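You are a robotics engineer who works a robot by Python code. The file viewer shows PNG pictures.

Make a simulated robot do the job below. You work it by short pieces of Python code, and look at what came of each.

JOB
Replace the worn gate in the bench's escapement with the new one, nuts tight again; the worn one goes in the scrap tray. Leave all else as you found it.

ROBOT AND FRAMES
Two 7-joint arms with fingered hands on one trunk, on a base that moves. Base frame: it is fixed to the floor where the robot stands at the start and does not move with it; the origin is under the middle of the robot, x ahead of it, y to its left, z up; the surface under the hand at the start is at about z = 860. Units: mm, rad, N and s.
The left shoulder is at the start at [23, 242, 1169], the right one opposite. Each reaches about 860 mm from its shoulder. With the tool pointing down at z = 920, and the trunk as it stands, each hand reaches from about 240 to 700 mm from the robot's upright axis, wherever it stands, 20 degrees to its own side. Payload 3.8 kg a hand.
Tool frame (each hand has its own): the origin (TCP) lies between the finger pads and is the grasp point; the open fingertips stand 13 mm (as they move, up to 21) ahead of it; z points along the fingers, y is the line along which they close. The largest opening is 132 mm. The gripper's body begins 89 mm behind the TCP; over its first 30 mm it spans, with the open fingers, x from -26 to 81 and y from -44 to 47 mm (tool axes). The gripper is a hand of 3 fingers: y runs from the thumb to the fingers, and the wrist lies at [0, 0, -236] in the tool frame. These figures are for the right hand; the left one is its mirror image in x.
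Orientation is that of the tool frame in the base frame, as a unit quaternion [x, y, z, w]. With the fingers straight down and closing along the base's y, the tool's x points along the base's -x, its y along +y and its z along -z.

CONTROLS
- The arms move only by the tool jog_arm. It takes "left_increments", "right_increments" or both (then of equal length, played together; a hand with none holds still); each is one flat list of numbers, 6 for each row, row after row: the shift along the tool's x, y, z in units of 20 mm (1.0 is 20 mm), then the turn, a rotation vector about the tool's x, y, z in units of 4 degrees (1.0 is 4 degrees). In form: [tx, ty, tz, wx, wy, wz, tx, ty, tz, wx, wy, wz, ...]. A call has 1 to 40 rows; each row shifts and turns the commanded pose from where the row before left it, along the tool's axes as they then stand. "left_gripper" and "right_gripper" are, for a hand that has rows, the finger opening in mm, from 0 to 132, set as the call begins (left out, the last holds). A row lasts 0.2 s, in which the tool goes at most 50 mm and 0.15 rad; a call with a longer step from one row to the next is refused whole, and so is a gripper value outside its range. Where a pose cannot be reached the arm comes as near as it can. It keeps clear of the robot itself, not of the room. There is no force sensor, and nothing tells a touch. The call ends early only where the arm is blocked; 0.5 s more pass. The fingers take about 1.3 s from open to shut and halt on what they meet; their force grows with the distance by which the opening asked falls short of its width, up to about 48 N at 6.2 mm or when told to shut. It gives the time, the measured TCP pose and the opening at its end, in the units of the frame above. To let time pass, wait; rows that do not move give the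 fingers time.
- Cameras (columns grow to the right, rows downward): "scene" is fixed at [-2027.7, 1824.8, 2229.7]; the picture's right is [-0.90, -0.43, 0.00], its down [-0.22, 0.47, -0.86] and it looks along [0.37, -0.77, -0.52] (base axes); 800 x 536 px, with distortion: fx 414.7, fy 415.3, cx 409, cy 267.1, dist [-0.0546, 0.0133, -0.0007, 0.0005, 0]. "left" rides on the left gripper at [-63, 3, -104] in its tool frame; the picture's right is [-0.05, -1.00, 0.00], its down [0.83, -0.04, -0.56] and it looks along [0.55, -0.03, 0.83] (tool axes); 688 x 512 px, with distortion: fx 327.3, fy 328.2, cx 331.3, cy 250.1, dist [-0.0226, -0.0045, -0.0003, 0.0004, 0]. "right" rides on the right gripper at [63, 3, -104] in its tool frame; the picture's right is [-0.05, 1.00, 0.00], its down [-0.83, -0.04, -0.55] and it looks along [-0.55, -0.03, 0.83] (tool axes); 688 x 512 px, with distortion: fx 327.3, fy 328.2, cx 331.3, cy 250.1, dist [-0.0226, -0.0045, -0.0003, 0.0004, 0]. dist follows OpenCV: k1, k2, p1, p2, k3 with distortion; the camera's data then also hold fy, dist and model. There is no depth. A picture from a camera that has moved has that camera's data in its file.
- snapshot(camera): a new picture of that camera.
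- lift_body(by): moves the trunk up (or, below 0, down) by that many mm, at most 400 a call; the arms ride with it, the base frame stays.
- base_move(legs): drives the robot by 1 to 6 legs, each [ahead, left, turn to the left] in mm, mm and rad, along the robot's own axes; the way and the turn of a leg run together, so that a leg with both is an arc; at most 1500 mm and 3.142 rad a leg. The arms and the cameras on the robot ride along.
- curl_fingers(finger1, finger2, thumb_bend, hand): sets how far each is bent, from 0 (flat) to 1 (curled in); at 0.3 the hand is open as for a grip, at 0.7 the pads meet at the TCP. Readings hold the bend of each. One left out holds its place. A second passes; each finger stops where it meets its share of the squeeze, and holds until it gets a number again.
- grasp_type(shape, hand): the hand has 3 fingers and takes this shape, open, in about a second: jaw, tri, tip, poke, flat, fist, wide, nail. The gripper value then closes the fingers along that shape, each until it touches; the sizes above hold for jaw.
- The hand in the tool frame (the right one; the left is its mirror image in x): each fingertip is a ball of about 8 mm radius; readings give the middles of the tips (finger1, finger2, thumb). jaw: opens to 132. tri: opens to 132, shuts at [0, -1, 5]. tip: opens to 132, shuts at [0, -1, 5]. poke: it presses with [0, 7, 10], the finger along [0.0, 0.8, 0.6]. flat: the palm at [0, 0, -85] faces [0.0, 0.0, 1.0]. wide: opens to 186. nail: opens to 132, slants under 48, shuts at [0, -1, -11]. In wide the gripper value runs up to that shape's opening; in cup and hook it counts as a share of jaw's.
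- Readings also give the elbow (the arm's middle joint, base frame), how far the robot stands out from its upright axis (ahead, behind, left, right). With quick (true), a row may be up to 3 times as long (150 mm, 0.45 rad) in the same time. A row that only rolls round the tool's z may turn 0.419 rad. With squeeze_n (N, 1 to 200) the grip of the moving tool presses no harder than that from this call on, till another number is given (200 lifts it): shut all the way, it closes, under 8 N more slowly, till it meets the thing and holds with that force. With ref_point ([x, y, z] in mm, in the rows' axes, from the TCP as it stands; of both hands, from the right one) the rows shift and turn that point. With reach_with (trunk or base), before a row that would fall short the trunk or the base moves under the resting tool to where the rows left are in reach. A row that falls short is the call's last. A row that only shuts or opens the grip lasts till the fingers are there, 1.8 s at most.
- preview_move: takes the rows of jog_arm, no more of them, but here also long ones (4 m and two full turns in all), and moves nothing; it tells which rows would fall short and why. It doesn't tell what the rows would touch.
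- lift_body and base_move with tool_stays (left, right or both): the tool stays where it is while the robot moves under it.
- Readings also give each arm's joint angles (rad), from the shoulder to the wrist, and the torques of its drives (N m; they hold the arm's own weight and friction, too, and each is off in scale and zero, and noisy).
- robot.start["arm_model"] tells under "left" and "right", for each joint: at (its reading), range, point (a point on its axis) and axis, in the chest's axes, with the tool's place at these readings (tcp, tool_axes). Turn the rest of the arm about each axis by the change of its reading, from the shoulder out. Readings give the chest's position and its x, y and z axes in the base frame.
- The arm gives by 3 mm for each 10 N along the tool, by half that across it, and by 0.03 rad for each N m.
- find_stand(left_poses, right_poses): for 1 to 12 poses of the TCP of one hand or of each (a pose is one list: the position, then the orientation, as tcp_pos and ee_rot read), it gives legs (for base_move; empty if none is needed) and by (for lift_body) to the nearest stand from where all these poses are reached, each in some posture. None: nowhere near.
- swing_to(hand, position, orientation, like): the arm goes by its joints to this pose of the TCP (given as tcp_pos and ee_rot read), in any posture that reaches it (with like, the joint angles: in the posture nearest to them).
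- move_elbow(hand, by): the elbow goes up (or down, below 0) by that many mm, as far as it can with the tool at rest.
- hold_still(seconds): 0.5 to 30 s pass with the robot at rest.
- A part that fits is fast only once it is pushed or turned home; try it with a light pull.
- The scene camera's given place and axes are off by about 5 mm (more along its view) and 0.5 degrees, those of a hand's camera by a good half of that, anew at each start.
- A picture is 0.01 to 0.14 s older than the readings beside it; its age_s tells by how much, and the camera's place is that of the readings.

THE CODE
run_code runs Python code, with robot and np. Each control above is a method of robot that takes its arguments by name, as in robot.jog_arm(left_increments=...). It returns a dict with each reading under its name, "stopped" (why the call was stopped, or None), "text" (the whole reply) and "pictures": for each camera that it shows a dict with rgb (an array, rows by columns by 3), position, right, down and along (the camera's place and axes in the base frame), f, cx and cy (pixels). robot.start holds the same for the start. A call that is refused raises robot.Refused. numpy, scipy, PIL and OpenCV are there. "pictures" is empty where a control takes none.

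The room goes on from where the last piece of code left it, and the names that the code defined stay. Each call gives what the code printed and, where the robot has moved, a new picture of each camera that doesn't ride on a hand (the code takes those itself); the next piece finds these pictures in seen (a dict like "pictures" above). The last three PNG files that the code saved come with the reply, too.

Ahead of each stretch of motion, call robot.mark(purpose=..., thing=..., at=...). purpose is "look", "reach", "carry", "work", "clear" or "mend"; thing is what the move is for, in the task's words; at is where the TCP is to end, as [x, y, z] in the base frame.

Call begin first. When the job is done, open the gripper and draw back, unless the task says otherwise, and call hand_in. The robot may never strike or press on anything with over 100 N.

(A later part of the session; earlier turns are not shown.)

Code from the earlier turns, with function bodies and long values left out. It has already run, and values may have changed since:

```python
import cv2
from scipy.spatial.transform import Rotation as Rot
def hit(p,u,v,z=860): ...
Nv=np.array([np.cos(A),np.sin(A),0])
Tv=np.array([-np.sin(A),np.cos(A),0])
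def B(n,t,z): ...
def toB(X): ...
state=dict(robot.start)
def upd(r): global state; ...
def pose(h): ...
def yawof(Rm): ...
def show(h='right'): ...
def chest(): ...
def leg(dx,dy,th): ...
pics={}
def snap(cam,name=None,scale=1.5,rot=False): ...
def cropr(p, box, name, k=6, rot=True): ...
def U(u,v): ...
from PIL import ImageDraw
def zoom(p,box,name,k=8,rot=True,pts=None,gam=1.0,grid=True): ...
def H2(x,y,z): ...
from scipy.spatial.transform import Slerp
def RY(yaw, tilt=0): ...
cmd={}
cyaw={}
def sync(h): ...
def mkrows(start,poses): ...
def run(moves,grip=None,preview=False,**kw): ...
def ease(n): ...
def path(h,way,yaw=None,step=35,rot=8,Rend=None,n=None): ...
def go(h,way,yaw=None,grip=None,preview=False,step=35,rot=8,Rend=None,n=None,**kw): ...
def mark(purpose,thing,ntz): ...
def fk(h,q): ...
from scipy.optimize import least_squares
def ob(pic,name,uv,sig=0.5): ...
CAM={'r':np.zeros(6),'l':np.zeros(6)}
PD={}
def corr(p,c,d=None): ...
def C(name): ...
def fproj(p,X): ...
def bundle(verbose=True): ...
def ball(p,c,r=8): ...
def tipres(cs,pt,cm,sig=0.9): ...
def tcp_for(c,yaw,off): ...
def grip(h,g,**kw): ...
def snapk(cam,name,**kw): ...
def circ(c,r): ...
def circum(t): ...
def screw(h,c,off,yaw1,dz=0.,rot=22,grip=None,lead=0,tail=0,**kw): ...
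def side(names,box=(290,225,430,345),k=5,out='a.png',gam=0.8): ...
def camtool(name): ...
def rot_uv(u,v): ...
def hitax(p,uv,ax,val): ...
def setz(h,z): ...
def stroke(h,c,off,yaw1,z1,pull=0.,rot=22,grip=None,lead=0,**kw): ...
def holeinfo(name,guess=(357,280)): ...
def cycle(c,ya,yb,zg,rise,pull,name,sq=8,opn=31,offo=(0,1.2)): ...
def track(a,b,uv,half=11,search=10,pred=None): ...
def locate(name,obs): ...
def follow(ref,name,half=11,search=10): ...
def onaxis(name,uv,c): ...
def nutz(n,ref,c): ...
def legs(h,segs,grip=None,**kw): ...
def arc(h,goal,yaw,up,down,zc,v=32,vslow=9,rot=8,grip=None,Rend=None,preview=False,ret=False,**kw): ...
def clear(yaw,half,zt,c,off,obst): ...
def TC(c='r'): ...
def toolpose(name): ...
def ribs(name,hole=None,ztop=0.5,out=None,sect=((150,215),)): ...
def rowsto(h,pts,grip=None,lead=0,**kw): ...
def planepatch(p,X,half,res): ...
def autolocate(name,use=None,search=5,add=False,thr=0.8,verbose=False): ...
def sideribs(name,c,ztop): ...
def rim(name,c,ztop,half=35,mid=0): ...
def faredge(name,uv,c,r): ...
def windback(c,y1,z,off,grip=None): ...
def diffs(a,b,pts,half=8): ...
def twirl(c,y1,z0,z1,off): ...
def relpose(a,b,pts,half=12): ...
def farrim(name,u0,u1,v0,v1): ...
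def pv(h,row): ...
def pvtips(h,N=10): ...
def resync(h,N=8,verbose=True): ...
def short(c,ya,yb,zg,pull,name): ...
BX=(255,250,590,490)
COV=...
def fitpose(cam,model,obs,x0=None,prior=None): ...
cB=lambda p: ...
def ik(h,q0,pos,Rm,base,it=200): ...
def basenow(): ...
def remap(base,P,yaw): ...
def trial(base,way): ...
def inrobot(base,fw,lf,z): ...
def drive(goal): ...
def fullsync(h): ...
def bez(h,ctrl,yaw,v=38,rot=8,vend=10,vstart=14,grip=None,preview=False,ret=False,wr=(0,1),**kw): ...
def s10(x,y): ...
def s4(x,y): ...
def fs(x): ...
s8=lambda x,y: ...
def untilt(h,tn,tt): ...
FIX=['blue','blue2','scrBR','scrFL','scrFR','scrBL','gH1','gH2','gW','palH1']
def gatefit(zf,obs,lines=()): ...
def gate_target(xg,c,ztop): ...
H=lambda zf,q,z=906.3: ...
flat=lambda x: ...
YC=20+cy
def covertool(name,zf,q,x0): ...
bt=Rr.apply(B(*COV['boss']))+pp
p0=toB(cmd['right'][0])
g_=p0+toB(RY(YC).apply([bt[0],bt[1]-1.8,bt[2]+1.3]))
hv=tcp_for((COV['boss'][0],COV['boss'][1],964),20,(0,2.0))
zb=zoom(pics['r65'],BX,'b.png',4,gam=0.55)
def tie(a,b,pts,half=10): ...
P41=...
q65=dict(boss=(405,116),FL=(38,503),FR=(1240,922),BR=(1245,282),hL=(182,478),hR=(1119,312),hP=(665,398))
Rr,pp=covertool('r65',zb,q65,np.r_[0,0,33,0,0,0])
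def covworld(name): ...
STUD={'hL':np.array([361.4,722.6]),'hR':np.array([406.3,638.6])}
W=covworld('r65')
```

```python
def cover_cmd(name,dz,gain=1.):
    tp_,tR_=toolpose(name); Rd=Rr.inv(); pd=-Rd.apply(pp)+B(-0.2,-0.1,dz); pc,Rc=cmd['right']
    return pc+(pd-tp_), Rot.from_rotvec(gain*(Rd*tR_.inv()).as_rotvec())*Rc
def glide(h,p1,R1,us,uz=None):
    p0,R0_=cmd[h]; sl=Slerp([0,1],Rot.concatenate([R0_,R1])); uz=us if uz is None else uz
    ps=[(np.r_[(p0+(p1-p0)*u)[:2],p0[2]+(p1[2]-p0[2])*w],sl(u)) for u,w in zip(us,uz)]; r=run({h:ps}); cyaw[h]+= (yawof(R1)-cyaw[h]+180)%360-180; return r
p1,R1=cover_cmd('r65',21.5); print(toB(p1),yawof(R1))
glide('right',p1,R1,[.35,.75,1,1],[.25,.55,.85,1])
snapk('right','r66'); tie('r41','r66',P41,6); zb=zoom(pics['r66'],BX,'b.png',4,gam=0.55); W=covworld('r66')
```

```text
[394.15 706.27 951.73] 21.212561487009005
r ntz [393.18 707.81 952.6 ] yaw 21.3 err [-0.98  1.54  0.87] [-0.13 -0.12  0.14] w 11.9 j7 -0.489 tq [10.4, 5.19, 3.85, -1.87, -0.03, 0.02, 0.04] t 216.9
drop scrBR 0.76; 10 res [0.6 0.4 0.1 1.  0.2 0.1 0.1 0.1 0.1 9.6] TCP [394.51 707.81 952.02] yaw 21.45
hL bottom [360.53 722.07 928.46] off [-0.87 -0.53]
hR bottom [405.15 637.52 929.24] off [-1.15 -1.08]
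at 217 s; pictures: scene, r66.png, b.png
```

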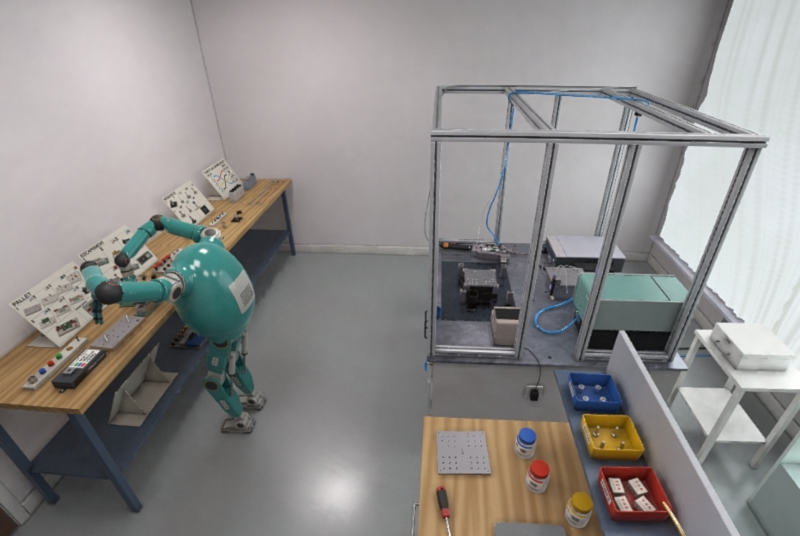

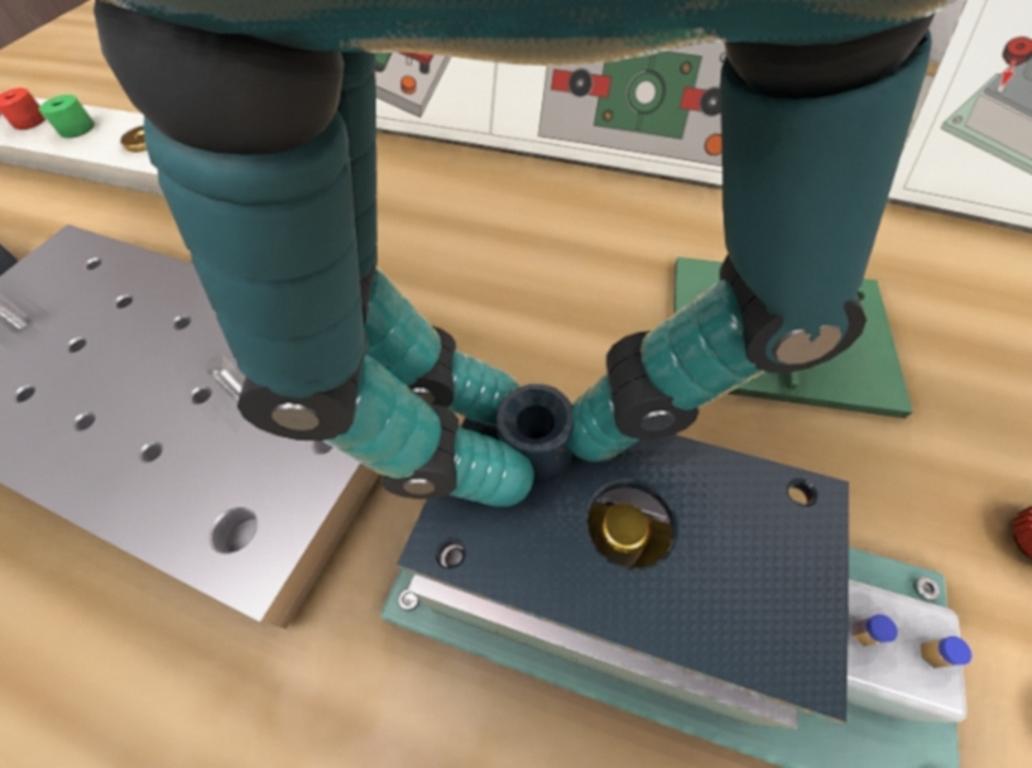

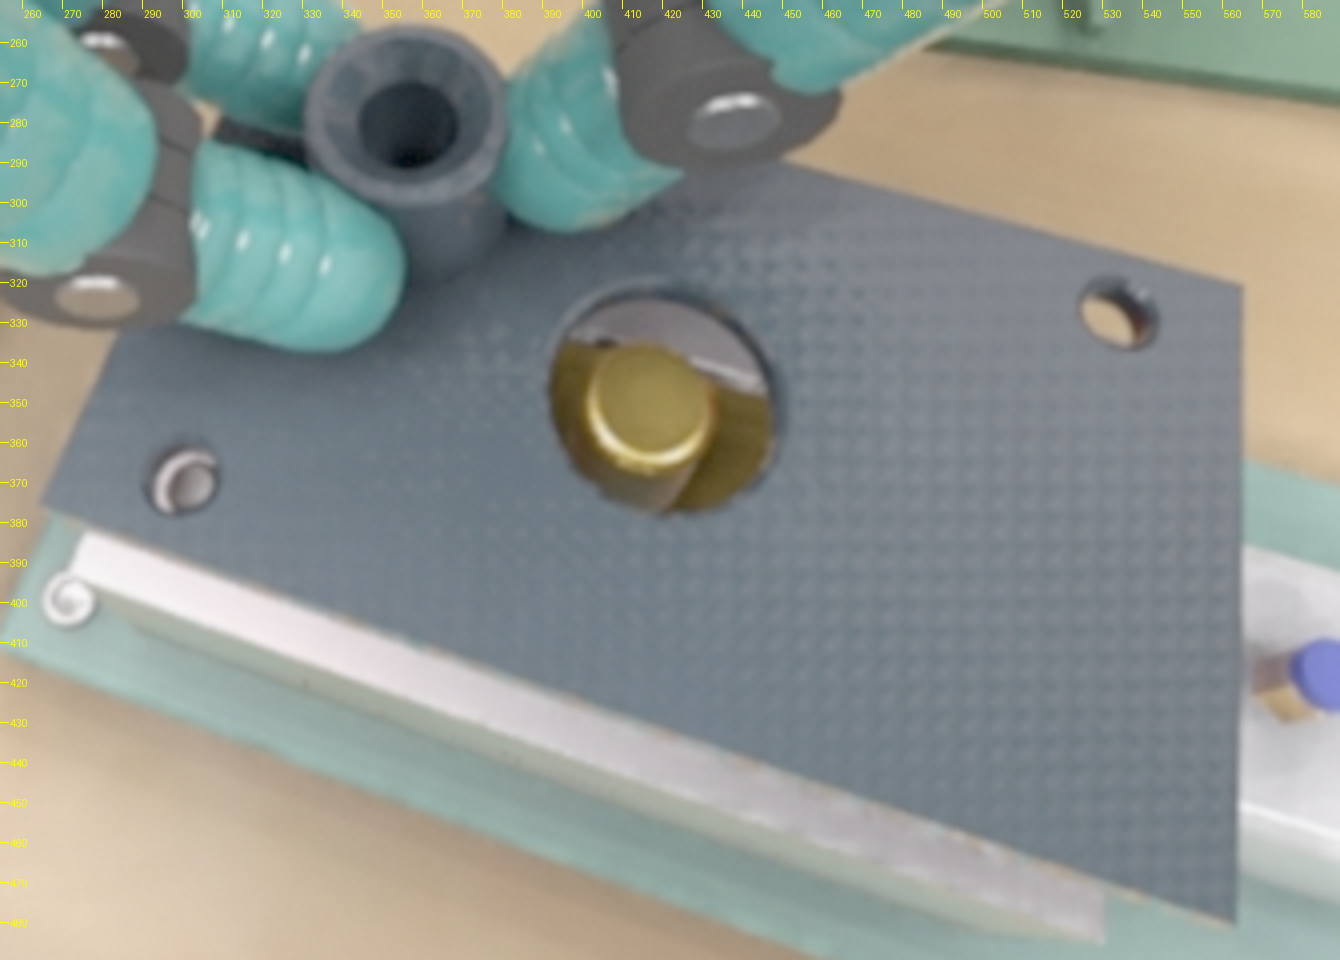

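```python
import inspect
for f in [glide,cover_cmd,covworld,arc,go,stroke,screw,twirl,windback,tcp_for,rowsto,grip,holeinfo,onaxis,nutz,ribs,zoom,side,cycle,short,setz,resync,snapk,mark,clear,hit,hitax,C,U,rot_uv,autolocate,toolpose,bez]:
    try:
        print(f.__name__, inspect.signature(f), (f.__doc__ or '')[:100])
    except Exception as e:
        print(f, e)
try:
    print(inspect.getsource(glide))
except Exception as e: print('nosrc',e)
print(cmd.keys(), cyaw)
print(toB(cmd['right'][0]) if isinstance(cmd['right'],(list,tuple)) else cmd['right'])
p1,R1=cover_cmd('r66',-0.5)
print(p1,R1)
```

```text
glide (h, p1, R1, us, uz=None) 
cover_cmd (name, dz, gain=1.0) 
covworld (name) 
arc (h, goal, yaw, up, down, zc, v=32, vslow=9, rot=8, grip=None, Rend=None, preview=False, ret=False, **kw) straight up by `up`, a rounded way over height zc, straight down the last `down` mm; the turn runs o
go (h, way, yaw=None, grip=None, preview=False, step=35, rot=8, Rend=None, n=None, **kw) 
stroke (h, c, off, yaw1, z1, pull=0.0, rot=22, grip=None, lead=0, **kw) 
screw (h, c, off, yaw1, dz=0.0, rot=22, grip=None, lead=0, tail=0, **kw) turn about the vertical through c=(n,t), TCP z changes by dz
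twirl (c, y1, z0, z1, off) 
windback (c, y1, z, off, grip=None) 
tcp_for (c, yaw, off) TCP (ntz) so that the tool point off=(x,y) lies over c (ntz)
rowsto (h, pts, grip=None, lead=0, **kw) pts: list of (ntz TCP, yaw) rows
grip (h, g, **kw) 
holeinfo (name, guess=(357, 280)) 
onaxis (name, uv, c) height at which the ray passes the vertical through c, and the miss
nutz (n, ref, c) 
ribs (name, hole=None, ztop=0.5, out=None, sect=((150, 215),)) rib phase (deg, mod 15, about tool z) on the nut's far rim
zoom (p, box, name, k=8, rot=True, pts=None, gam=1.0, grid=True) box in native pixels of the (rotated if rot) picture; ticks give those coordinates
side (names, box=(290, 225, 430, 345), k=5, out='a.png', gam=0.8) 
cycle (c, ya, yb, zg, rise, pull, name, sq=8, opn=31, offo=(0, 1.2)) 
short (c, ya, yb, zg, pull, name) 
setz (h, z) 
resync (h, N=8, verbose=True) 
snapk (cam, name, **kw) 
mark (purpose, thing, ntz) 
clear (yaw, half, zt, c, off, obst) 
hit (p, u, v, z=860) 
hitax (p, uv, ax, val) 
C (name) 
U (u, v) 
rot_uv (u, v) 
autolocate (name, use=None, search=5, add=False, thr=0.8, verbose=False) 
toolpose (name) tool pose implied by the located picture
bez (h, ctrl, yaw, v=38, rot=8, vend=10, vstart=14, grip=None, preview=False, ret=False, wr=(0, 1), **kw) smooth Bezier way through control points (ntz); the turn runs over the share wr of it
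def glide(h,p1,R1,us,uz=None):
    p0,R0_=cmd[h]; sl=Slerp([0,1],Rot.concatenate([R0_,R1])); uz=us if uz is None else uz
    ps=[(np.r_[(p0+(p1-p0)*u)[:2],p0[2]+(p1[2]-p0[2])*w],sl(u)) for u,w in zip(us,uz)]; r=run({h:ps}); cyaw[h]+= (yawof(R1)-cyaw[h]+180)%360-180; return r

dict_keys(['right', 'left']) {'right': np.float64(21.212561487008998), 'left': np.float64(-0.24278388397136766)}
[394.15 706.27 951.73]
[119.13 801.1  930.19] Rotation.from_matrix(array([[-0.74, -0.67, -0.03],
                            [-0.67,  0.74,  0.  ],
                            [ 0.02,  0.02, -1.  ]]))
at 217 s; pictures: none, as the robot has not moved
```

```python
print(toB(p1), yawof(R1), R1.as_matrix()[:,2], cmd['right'][1].as_matrix()[:,2])
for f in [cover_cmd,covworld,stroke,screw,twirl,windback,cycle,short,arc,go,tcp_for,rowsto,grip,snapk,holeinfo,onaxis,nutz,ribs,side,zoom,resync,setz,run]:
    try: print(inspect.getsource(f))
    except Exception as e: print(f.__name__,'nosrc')
p=snapk('right','r67')
from PIL import Image
Image.fromarray(np.rot90(p['rgb'],-1) if False else p['rgb']).save('a.png')
```

```text
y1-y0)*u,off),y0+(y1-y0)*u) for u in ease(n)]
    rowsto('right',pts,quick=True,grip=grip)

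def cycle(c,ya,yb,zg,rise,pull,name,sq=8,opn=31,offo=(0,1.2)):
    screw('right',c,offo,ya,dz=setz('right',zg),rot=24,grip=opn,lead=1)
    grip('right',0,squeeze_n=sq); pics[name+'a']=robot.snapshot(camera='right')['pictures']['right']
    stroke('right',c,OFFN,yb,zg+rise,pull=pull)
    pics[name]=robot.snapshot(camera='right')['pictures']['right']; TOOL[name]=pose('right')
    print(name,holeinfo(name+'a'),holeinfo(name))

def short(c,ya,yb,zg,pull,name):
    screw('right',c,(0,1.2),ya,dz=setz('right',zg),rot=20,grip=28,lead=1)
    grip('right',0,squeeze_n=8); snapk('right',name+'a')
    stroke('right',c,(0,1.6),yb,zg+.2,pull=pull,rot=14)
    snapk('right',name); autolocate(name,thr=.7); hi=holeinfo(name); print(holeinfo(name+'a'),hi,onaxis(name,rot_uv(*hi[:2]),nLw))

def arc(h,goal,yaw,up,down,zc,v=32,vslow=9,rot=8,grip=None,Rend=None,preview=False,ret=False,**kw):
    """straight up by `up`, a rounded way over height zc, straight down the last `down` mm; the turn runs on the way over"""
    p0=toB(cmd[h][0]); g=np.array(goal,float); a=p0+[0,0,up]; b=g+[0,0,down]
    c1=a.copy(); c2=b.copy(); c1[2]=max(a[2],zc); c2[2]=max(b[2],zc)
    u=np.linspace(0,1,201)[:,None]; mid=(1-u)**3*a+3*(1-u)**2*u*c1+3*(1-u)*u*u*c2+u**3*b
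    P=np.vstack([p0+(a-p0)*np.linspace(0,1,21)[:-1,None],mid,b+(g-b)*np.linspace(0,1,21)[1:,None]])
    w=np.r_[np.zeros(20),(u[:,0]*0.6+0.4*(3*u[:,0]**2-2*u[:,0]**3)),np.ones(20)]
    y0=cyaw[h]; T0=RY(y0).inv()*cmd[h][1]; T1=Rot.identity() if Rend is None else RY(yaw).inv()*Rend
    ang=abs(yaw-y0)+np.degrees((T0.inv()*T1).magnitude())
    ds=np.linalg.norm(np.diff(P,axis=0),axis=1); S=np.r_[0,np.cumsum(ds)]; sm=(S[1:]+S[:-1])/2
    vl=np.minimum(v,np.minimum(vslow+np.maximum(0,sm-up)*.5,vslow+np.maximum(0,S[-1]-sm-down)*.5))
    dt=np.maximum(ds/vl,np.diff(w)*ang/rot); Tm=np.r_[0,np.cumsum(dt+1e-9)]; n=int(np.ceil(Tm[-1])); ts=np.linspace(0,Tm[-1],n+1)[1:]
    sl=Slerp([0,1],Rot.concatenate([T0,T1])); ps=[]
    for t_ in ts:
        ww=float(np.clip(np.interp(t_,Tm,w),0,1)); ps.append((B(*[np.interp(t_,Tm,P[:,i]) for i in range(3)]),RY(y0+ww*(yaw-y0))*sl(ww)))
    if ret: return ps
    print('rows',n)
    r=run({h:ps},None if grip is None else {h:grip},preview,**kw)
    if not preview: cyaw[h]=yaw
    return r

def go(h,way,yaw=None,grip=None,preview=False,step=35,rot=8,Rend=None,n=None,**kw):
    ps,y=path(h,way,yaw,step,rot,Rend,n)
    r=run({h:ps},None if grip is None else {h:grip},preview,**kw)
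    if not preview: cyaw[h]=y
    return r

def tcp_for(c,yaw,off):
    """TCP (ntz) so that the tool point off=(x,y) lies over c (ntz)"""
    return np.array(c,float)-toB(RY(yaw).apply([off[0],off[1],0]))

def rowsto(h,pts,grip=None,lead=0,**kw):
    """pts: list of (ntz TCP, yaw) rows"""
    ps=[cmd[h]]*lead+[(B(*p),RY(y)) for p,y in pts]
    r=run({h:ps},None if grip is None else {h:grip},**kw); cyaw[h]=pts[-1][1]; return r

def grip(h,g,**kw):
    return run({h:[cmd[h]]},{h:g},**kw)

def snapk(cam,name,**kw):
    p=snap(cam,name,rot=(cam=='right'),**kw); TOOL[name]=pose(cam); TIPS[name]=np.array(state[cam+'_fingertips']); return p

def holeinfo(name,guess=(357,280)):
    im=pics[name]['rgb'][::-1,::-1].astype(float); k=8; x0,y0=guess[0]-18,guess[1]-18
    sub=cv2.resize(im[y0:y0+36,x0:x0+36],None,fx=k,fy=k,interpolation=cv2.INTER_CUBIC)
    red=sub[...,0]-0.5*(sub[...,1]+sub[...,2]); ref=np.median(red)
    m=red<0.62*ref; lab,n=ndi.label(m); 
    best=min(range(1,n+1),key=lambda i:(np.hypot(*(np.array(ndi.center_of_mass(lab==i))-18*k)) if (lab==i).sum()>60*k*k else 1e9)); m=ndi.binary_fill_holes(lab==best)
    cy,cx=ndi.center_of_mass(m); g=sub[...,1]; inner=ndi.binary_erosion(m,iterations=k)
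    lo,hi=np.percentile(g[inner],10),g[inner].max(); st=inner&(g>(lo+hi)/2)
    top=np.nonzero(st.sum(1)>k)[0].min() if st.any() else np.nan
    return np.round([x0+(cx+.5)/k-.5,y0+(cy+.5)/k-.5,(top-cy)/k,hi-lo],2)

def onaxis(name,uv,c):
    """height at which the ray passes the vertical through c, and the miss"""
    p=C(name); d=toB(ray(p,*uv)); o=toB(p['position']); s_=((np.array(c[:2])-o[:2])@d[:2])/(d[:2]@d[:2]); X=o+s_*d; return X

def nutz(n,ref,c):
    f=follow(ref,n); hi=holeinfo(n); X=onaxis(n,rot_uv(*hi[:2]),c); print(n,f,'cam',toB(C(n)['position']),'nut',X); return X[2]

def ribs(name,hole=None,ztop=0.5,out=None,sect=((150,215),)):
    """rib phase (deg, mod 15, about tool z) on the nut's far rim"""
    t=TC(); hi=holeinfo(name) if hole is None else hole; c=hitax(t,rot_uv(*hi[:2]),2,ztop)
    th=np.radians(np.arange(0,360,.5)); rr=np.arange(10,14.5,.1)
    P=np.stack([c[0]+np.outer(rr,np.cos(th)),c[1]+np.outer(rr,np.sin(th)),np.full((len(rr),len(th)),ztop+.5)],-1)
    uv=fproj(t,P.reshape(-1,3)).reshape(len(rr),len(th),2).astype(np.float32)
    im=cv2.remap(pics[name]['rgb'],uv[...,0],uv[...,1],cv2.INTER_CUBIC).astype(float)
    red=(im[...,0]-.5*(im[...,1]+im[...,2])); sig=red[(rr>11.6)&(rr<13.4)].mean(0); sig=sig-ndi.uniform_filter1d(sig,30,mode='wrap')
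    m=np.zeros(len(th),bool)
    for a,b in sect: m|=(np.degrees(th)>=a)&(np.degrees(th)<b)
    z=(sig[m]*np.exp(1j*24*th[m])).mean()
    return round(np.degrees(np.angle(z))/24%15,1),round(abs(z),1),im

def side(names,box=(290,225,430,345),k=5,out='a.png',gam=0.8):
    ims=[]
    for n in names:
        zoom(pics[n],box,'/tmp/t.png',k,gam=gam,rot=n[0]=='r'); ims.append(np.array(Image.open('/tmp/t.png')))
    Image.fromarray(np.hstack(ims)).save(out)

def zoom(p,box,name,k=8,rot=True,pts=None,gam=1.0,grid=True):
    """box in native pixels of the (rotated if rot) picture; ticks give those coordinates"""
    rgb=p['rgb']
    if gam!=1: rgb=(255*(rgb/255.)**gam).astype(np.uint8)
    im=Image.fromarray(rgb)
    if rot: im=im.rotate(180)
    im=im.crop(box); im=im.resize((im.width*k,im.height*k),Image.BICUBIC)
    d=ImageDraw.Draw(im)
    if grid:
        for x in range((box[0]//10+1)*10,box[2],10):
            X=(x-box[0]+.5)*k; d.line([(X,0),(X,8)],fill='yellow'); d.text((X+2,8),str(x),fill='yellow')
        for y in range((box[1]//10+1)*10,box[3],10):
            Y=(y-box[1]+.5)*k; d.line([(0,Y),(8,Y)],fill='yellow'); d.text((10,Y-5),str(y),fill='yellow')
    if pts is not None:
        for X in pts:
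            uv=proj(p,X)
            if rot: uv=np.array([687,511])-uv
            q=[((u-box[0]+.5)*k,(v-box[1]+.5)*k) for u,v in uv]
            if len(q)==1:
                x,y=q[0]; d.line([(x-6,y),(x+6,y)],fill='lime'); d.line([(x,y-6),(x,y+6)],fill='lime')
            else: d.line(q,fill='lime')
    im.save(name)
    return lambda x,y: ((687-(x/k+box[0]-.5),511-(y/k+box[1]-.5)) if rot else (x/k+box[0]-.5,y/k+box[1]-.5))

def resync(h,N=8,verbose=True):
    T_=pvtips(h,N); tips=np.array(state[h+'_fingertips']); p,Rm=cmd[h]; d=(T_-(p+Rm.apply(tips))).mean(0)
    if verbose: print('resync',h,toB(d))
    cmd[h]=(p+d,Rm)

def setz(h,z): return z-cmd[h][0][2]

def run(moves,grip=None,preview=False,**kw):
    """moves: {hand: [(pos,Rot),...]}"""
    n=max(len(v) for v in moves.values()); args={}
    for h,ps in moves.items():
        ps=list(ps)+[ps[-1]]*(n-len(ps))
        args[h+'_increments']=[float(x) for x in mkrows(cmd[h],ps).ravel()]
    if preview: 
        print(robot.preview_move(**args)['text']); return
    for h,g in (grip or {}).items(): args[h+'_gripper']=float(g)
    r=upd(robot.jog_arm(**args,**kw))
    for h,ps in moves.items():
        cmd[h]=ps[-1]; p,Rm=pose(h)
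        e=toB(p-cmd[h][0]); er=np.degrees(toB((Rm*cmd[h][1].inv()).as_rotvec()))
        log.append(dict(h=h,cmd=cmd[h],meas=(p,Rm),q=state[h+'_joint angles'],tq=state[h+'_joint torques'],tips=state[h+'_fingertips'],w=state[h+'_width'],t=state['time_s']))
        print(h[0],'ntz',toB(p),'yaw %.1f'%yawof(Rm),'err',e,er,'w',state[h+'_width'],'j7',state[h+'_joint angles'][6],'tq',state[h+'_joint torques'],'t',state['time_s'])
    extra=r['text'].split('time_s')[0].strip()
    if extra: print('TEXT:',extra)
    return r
at 217 s; pictures: r67.png, a.png
```

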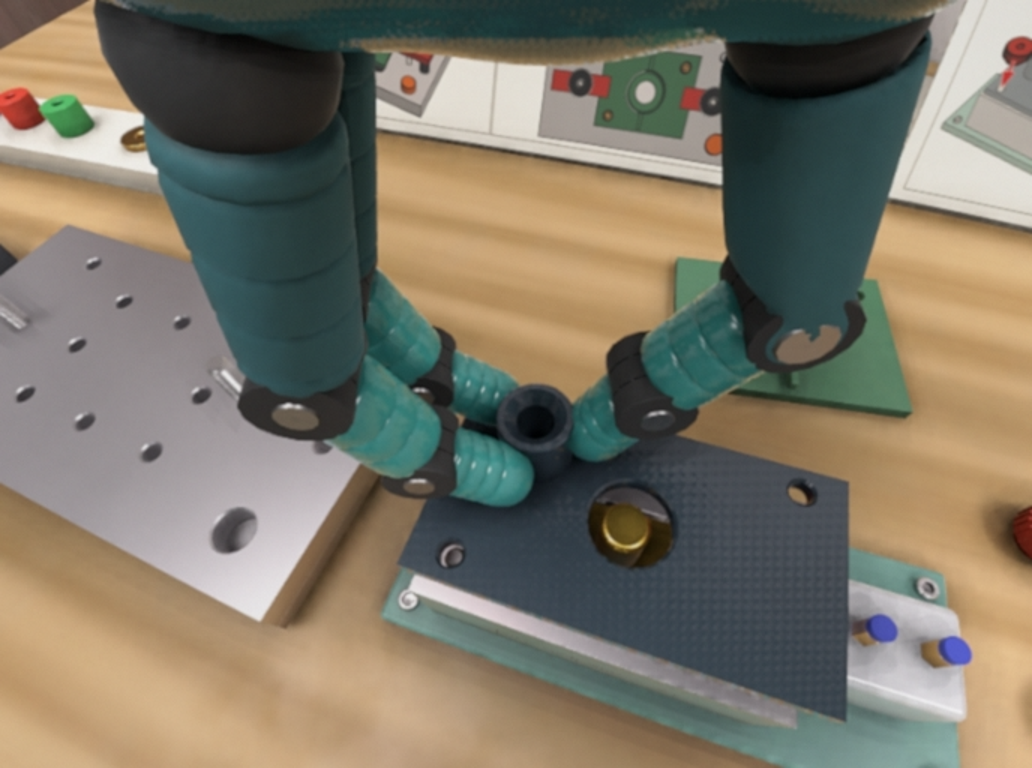

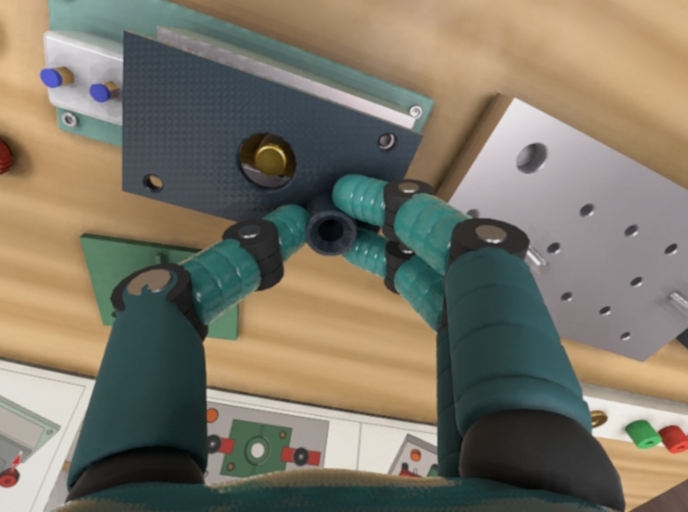

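```python
print(toB(p1), yawof(R1), R1.as_matrix()[:,2], cmd['right'][1].as_matrix()[:,2])
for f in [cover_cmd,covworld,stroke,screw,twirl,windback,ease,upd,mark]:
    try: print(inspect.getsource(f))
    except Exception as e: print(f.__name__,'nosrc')
print(covworld('r66'))
```

```text
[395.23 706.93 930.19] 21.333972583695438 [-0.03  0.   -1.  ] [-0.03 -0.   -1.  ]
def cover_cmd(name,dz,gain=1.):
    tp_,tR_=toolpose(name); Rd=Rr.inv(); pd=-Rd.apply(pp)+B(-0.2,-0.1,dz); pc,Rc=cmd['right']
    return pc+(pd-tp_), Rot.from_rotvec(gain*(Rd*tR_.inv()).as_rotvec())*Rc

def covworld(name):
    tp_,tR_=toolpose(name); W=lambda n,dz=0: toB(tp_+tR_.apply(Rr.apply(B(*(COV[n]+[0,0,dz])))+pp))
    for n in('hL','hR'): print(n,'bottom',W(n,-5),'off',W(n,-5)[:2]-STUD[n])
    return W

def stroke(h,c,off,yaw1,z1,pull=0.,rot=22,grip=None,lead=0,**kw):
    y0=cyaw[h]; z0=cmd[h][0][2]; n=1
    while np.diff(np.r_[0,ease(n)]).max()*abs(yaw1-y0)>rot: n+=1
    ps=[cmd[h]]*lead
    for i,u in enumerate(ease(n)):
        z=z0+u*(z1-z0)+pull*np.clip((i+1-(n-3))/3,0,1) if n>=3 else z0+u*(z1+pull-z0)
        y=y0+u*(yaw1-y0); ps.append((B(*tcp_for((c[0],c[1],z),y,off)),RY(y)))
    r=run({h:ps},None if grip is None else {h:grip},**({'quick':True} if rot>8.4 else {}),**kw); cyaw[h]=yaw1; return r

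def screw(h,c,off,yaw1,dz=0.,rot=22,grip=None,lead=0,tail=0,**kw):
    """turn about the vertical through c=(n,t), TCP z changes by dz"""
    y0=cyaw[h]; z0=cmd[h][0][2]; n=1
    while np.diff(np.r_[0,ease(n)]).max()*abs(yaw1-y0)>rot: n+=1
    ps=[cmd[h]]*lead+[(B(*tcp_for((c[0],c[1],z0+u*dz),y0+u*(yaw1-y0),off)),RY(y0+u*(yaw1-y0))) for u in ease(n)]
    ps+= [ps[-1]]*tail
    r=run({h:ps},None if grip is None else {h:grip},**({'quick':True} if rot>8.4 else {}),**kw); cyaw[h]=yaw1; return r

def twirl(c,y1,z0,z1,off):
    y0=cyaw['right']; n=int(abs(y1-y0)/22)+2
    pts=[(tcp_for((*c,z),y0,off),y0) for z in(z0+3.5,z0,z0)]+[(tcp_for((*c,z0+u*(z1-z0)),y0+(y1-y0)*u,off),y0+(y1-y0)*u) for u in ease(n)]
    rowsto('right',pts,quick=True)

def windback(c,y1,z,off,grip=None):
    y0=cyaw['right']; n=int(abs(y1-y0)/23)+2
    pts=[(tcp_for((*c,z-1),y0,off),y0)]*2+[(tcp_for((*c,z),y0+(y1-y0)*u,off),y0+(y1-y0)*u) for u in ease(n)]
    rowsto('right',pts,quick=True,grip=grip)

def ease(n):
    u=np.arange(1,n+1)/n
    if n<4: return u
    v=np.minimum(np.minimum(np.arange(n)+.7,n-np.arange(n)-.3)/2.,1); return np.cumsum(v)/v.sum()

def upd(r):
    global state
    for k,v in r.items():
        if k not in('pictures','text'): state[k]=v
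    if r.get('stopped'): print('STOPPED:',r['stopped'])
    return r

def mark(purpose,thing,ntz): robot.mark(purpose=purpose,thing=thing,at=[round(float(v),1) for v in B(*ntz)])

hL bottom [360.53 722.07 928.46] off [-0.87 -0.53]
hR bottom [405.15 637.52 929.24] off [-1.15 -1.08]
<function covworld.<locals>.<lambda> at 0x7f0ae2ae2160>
at 217 s; pictures: none, as the robot has not moved
```

```python
p1,R1=cover_cmd('r66',12.5)
mark('carry','cover',(395.2,706.9,930.2))
glide('right',p1,R1,[.6,1,1,1,1],[.03,.12,.4,.72,1])
snapk('right','r68'); 
print(autolocate('r68',use=FIX,thr=.7))
covworld('r68')
zoom(pics['r68'],(240,230,600,450),'a.png',3,gam=.7)
```

```text
r ntz [396.2  708.17 943.8 ] yaw 21.4 err [0.97 1.24 0.61] [0.06 0.06 0.02] w 11.8 j7 -0.499 tq [10.11, 5.33, 3.28, -1.76, -0.04, -0.3, 0.0] t 218.2
r68 located by ['blue', 'blue2', 'scrBR', 'scrFL', 'gH2'] res 1.0 TCP [396.25 708.31 944.35] yaw 21.60
None
hL bottom [361.99 722.76 921.32] off [0.59 0.16]
hR bottom [406.8  638.31 920.66] off [ 0.5  -0.29]
at 218 s; pictures: scene, r68.png, a.png
```

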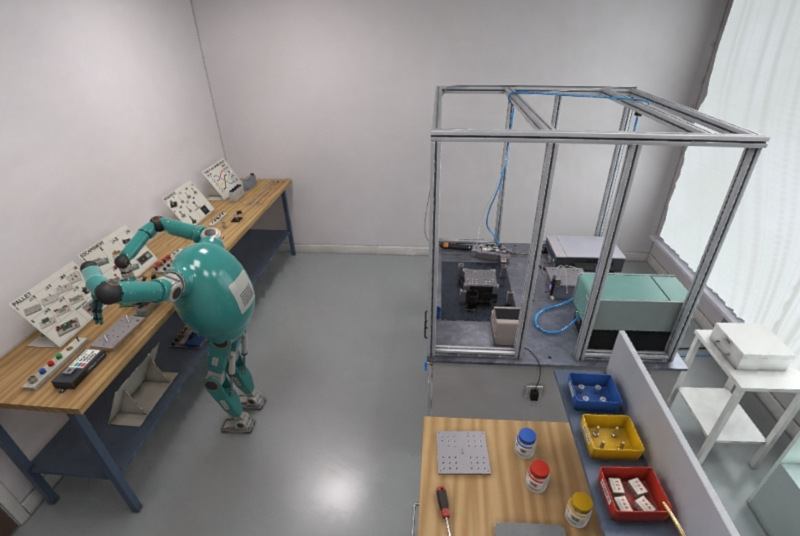

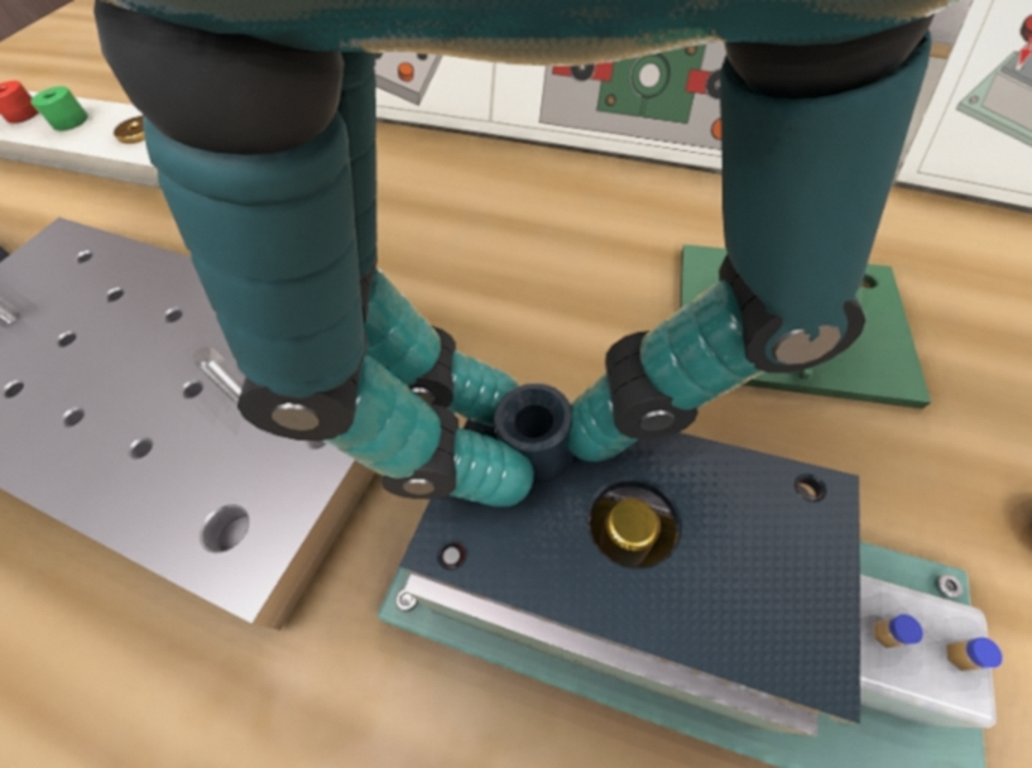

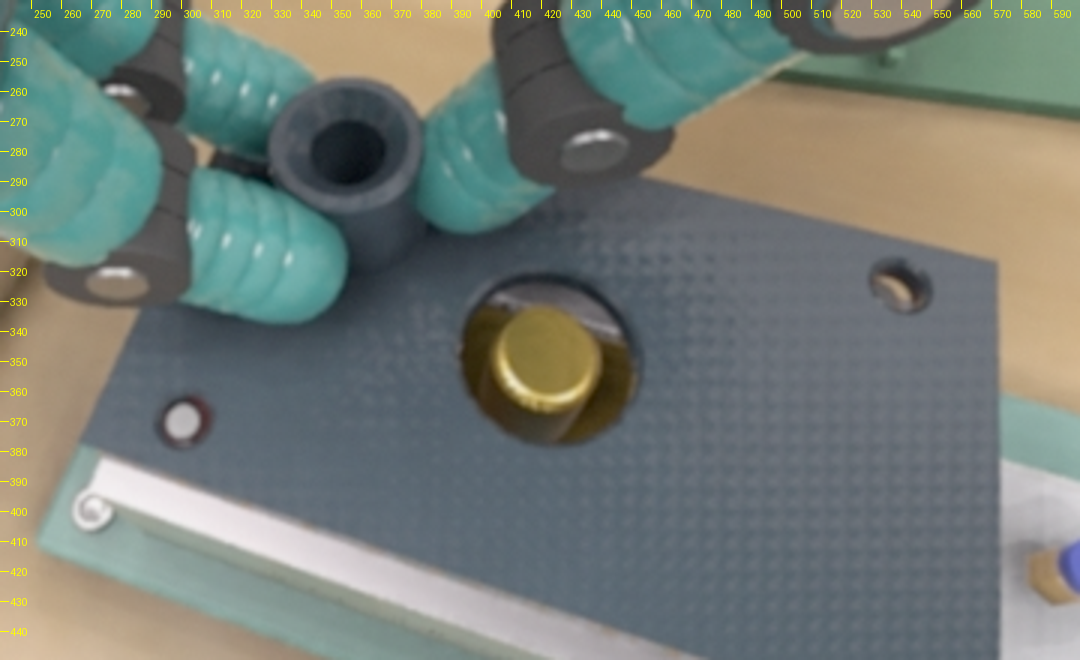

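```python
side(['r67','r68'],box=(510,300,580,350),k=9,gam=.6)
print(P41, COV, STUD)
p=C('r68')
for z in (920,924,925,926): 
    uv=fproj(p,B(*STUD['hR'],z)[None]); print(z, 687-uv[0,0],511-uv[0,1])
for z in (920,924,925,926): 
    uv=fproj(p,B(*STUD['hL'],z)[None]); print(z, 687-uv[0,0],511-uv[0,1])
```

```text
{'scrFL': (397, 605, 869.5), 'scrBR': (973, 578, 869.5), 'blue': (942, 622, 907.4), 'pal1': (105, 443, 880.6), 'pal2': (197, 530, 880.6), 'pal3': (32, 410, 880.6), 'pal4': (145, 303, 880.6), 'pal5': (82, 283, 880.6), 'grn': (934, 390, 864), 'grnBL': (683, 240, 864), 'houFR': (856, 738, 906.3)} {'FL': array([354.84, 734.16, 912.67]), 'FR': array([355.47, 626.5 , 912.67]), 'BR': array([413.01, 626.87, 912.67]), 'hL': array([361.67, 722.92, 912.67]), 'hR': array([406.45, 638.45, 912.67]), 'hP': array([383.  , 680.41, 912.67]), 'boss': array([395.42, 710.84, 931.86])} {'hL': array([361.4, 722.6]), 'hR': array([406.3, 638.6])}
920 528.4837241571072 332.6485404084756
924 532.5454880564589 329.2436096614275
925 533.5928166799537 328.365124307732
926 534.6533767017212 327.47532120825423
920 301.5509070895149 373.66811070460415
924 299.77252529267355 371.2009373817878
925 299.3129579662527 370.5632508447168
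926 298.84715899350095 369.9168661598402
at 218 s; pictures: t.png, a.png
```

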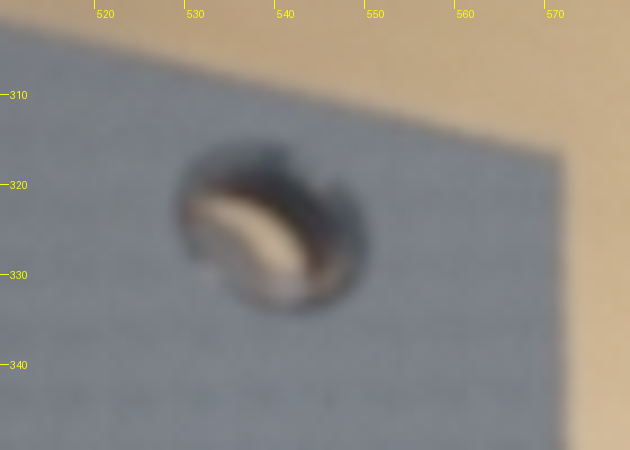

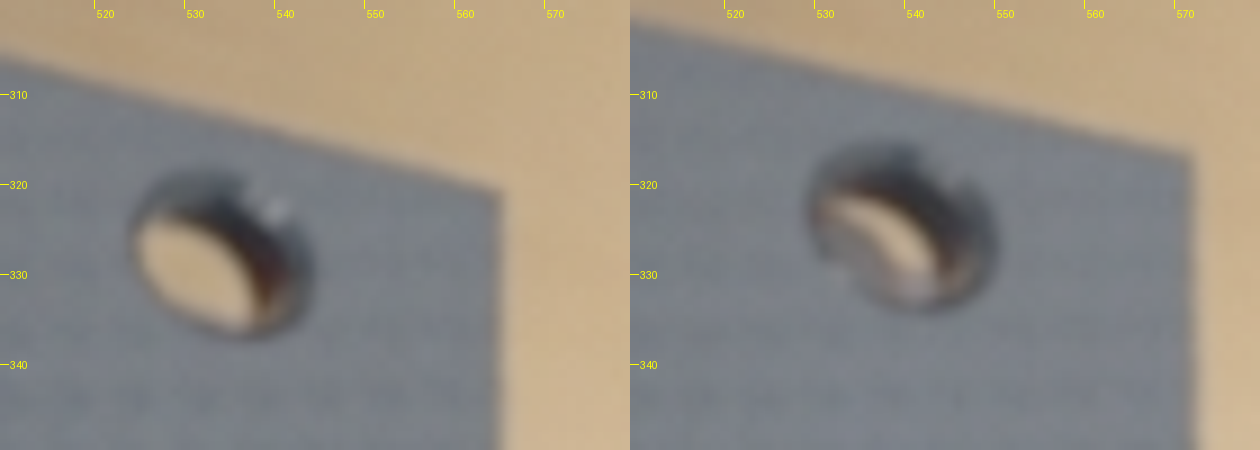

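```python
def crop(name,box,k=16,lo=1,hi=99.5):
    im=pics[name]['rgb'][::-1,::-1].astype(float)[box[1]:box[3],box[0]:box[2]]
    a,b=np.percentile(im,lo),np.percentile(im,hi); im=np.clip((im-a)/(b-a),0,1)**.8*255
    im=Image.fromarray(im.astype(np.uint8)).resize(((box[2]-box[0])*k,(box[3]-box[1])*k),Image.LANCZOS); d=ImageDraw.Draw(im)
    for x in range((box[0]//5+1)*5,box[2],5): X=(x-box[0]+.5)*k; d.line([(X,0),(X,8)],fill='yellow'); d.text((X+2,8),str(x),fill='yellow')
    for y in range((box[1]//5+1)*5,box[3],5): Y=(y-box[1]+.5)*k; d.line([(0,Y),(8,Y)],fill='yellow'); d.text((10,Y-5),str(y),fill='yellow')
    return im
def circ(name,im,box,c,r,col,k=16):
    th=np.linspace(0,2*np.pi,60); P=np.array([B(c[0]+r*np.cos(a),c[1]+r*np.sin(a),c[2]) for a in th]); uv=np.array([687,511])-fproj(C(name),P)
    ImageDraw.Draw(im).line([((u-box[0]+.5)*k,(v-box[1]+.5)*k) for u,v in uv],fill=col)
b1=(520,308,558,346); b2=(282,350,320,388)
i1=crop('r68',b1); i2=crop('r68',b2)
Image.fromarray(np.hstack([np.array(i1),np.array(i2)])).save('a.png')
circ('r68',i1,b1,(*STUD['hR'],925.5),3,'lime'); circ('r68',i2,b2,(*STUD['hL'],925.5),3,'lime')
Image.fromarray(np.hstack([np.array(i1),np.array(i2)])).save('b.png')
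print(toB(C('r68')['position']))
print([k for k in pics.keys()])
```

```text
[ 340.12  688.19 1053.2 ]
['l0', 'r0', 'r1', 'l1', 'r2', 'l2', 'r3', 'r4', 'r5', 'r6', 'r7', 'r8', 'r9', 'r10', 'r11', 'r12a', 'r12', 'r13a', 'r13', 'r14a', 'r14', 'r15', 'r16', 'r17', 'r18', 'r19', 'r20', 'r21', 'r22', 'r23', 'r24', 'r25', 'r26', 'r27', 'r28', 'r29', 'r30', 'r31', 'r32', 'r33', 'r34', 'r35', 'r36', 'r37', 'r38a', 'r38', 'r39', 'r40', 'r41', 'r42', 'r43', 'r44', 'r45', 'r46', 'r47', 'r48', 'r49', 'r50', 'r51', 'r52', 'r53', 'r54', 'r55', 'r56', 'r57', 'r58', 'r59', 'r60', 'r61', 'r62', 'r63', 'r64', 'r65', 'r66', 'r67', 'r68']
at 218 s; pictures: a.png, b.png
```

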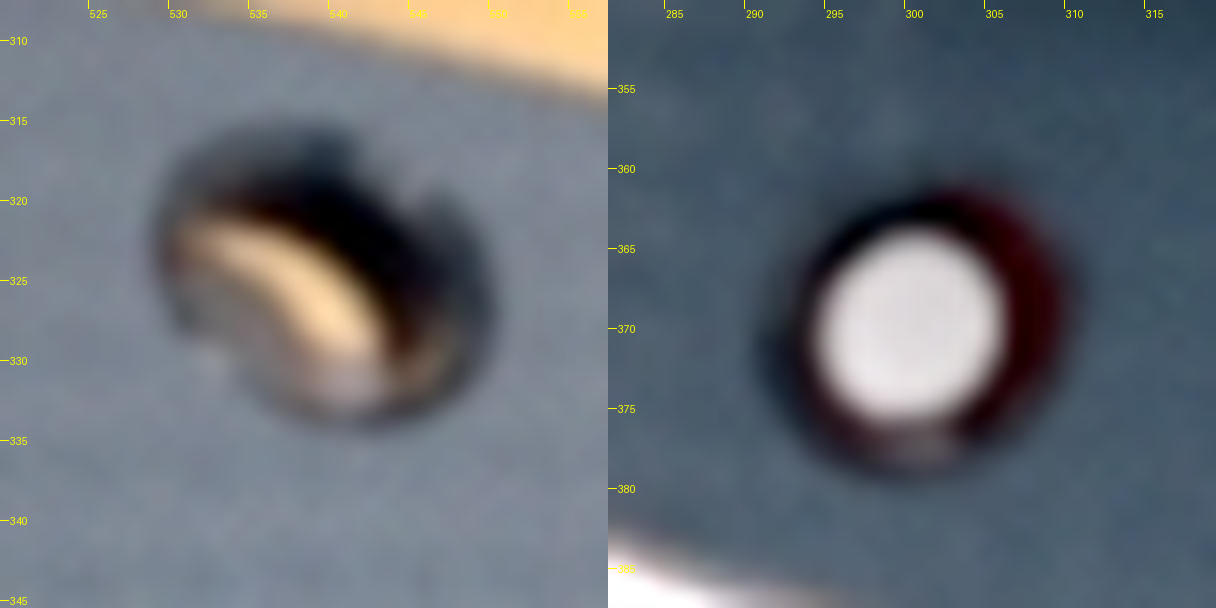

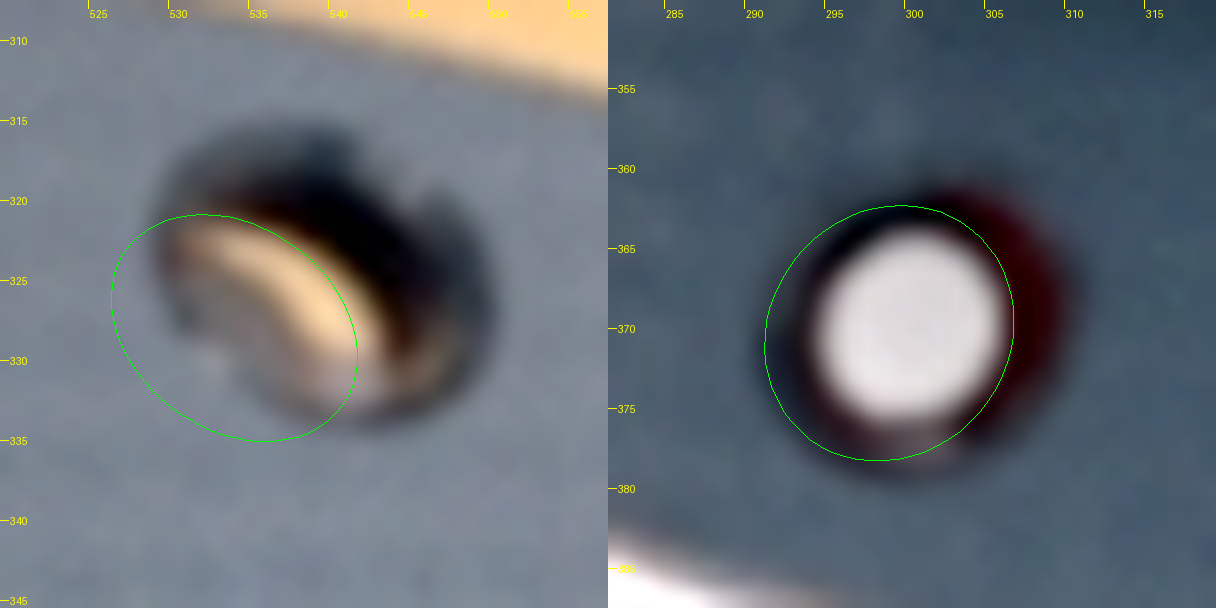

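```python
print([k for k in PD.keys()])
tie('r41','r68',P41,6)
ims=[]
for nm in [k for k in PD.keys() if k[0]=='r' and k[1:].isdigit() and 41<=int(k[1:])<=66]:
    try:
        uv=np.array([687,511])-fproj(C(nm),B(*STUD['hR'],925.)[None])[0]
        print(nm,uv,toB(C(nm)['position']))
        if 20<uv[0]<667 and 20<uv[1]<491:
            b=(int(uv[0])-14,int(uv[1])-14,int(uv[0])+14,int(uv[1])+14); i=crop(nm,b,k=9); circ(nm,i,b,(*STUD['hR'],925.),3,'lime',k=9); ImageDraw.Draw(i).text((200,230),nm,fill='red'); ims.append(np.array(i))
    except Exception as e: print(nm,e)
while len(ims)%5: ims.append(ims[0]*0)
Image.fromarray(np.vstack([np.hstack(ims[i:i+5]) for i in range(0,len(ims),5)])).save('a.png')
```

```text
['r1', 'r2', 'r3', 'r4', 'r7', 'r8', 'r11', 'r12', 'r13', 'r5', 'r9', 'r10', 'r12a', 'r13a', 'r14a', 'r14', 'r15', 'r16', 'r17', 'r20', 'r21', 'r22', 'r23', 'r24', 'r25', 'r26', 'r27', 'r28', 'r29', 'r30', 'r31', 'r32', 'r33', 'r34', 'r35', 'r36', 'r37', 'r38', 'r39', 'r40', 'r41', 'r42', 'r46', 'r47', 'r49', 'r59', 'r60', 'r61', 'r62', 'r65', 'r66', 'r68']
drop scrBR 0.78; drop houFR 0.85; 9 res [0.5 0.1 0.1 0.5 0.1 0.  0.1 0.1 0.2] TCP [396.17 708.64 943.77] yaw 21.43
r41 [553.99 316.51] [ 336.52  694.99 1038.47]
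r42 [553.48 316.04] [ 335.82  694.95 1039.16]
r46 [428.33 289.28] [ 323.    681.85 1082.85]
r47 [452.4  231.11] [ 321.85  683.07 1033.27]
r49 [413.33 334.72] [ 321.3   683.8  1152.68]
r59 [371.23 380.47] [ 396.15  593.09 1110.82]
r60 [424.81 406.12] [ 387.08  618.18 1044.74]
r61 [432.3  393.15] [ 386.07  616.99 1032.44]
r62 [432.6  392.84] [ 385.91  616.97 1032.5 ]
r65 [517.64 347.56] [ 336.78  693.42 1072.69]
r66 [523.25 331.55] [ 337.14  689.03 1060.47]
at 218 s; pictures: a.png
```

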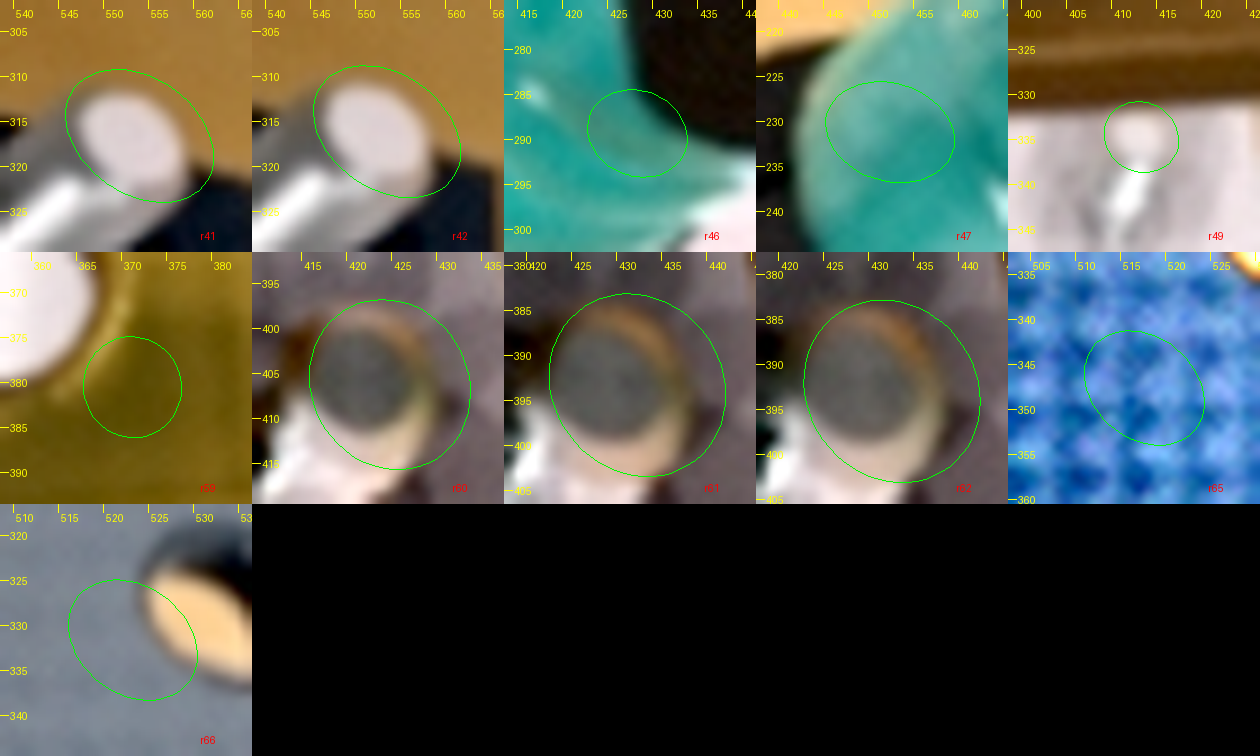

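```python
def track(a,b,uv,half=9,s=12):
    k=4; A=cv2.resize(pics[a]['rgb'][::-1,::-1],None,fx=k,fy=k,interpolation=cv2.INTER_CUBIC); Bm=cv2.resize(pics[b]['rgb'][::-1,::-1],None,fx=k,fy=k,interpolation=cv2.INTER_CUBIC)
    u,v=int(uv[0]*k),int(uv[1]*k); T=A[v-half*k:v+half*k,u-half*k:u+half*k]; S=Bm[v-(half+s)*k:v+(half+s)*k,u-(half+s)*k:u+(half+s)*k]
    r=cv2.matchTemplate(S,T,cv2.TM_CCOEFF_NORMED); _,mx,_,loc=cv2.minMaxLoc(r); return np.array(loc)/k-s,mx
t=TC()
for n in COV:
    X=Rr.apply(B(*COV[n]))+pp; uv=np.array([687,511])-fproj(t,X[None])[0]; print(n,uv,track('r67','r68',uv,12 if n!='hP' and n!='boss' else 30))
bs=[(250,360,288,398),(555,462,593,500),(553,298,591,336)]
Image.fromarray(np.vstack([np.hstack([np.array(crop(nm,b,k=11)) for b in bs]) for nm in('r67','r68')])).save('a.png')
bs=[(385,315,460,390),(320,245,395,320)]
Image.fromarray(np.vstack([np.hstack([np.array(crop(nm,b,k=7)) for b in bs]) for nm in('r67','r68')])).save('b.png')
```

```text
FL [264.74 375.86] (array([-2.  ,  0.25]), 0.9042361974716187)
FR [564.51 479.83] (array([9.  , 1.25]), 0.9891846776008606)
BR [565.14 320.46] (array([ 7.  , -3.75]), 0.9966251254081726)
hL [299.02 368.01] (array([1.75, 0.75]), 0.3744564354419708)
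hR [535.16 326.81] (array([ 6.  , -3.25]), 0.8555437922477722)
hP [420.63 349.89] (array([ 4.25, -1.5 ]), 0.8476459980010986)
boss [355.8  278.42] (array([-1. , -0.5]), 0.9923381805419922)
at 218 s; pictures: a.png, b.png
```

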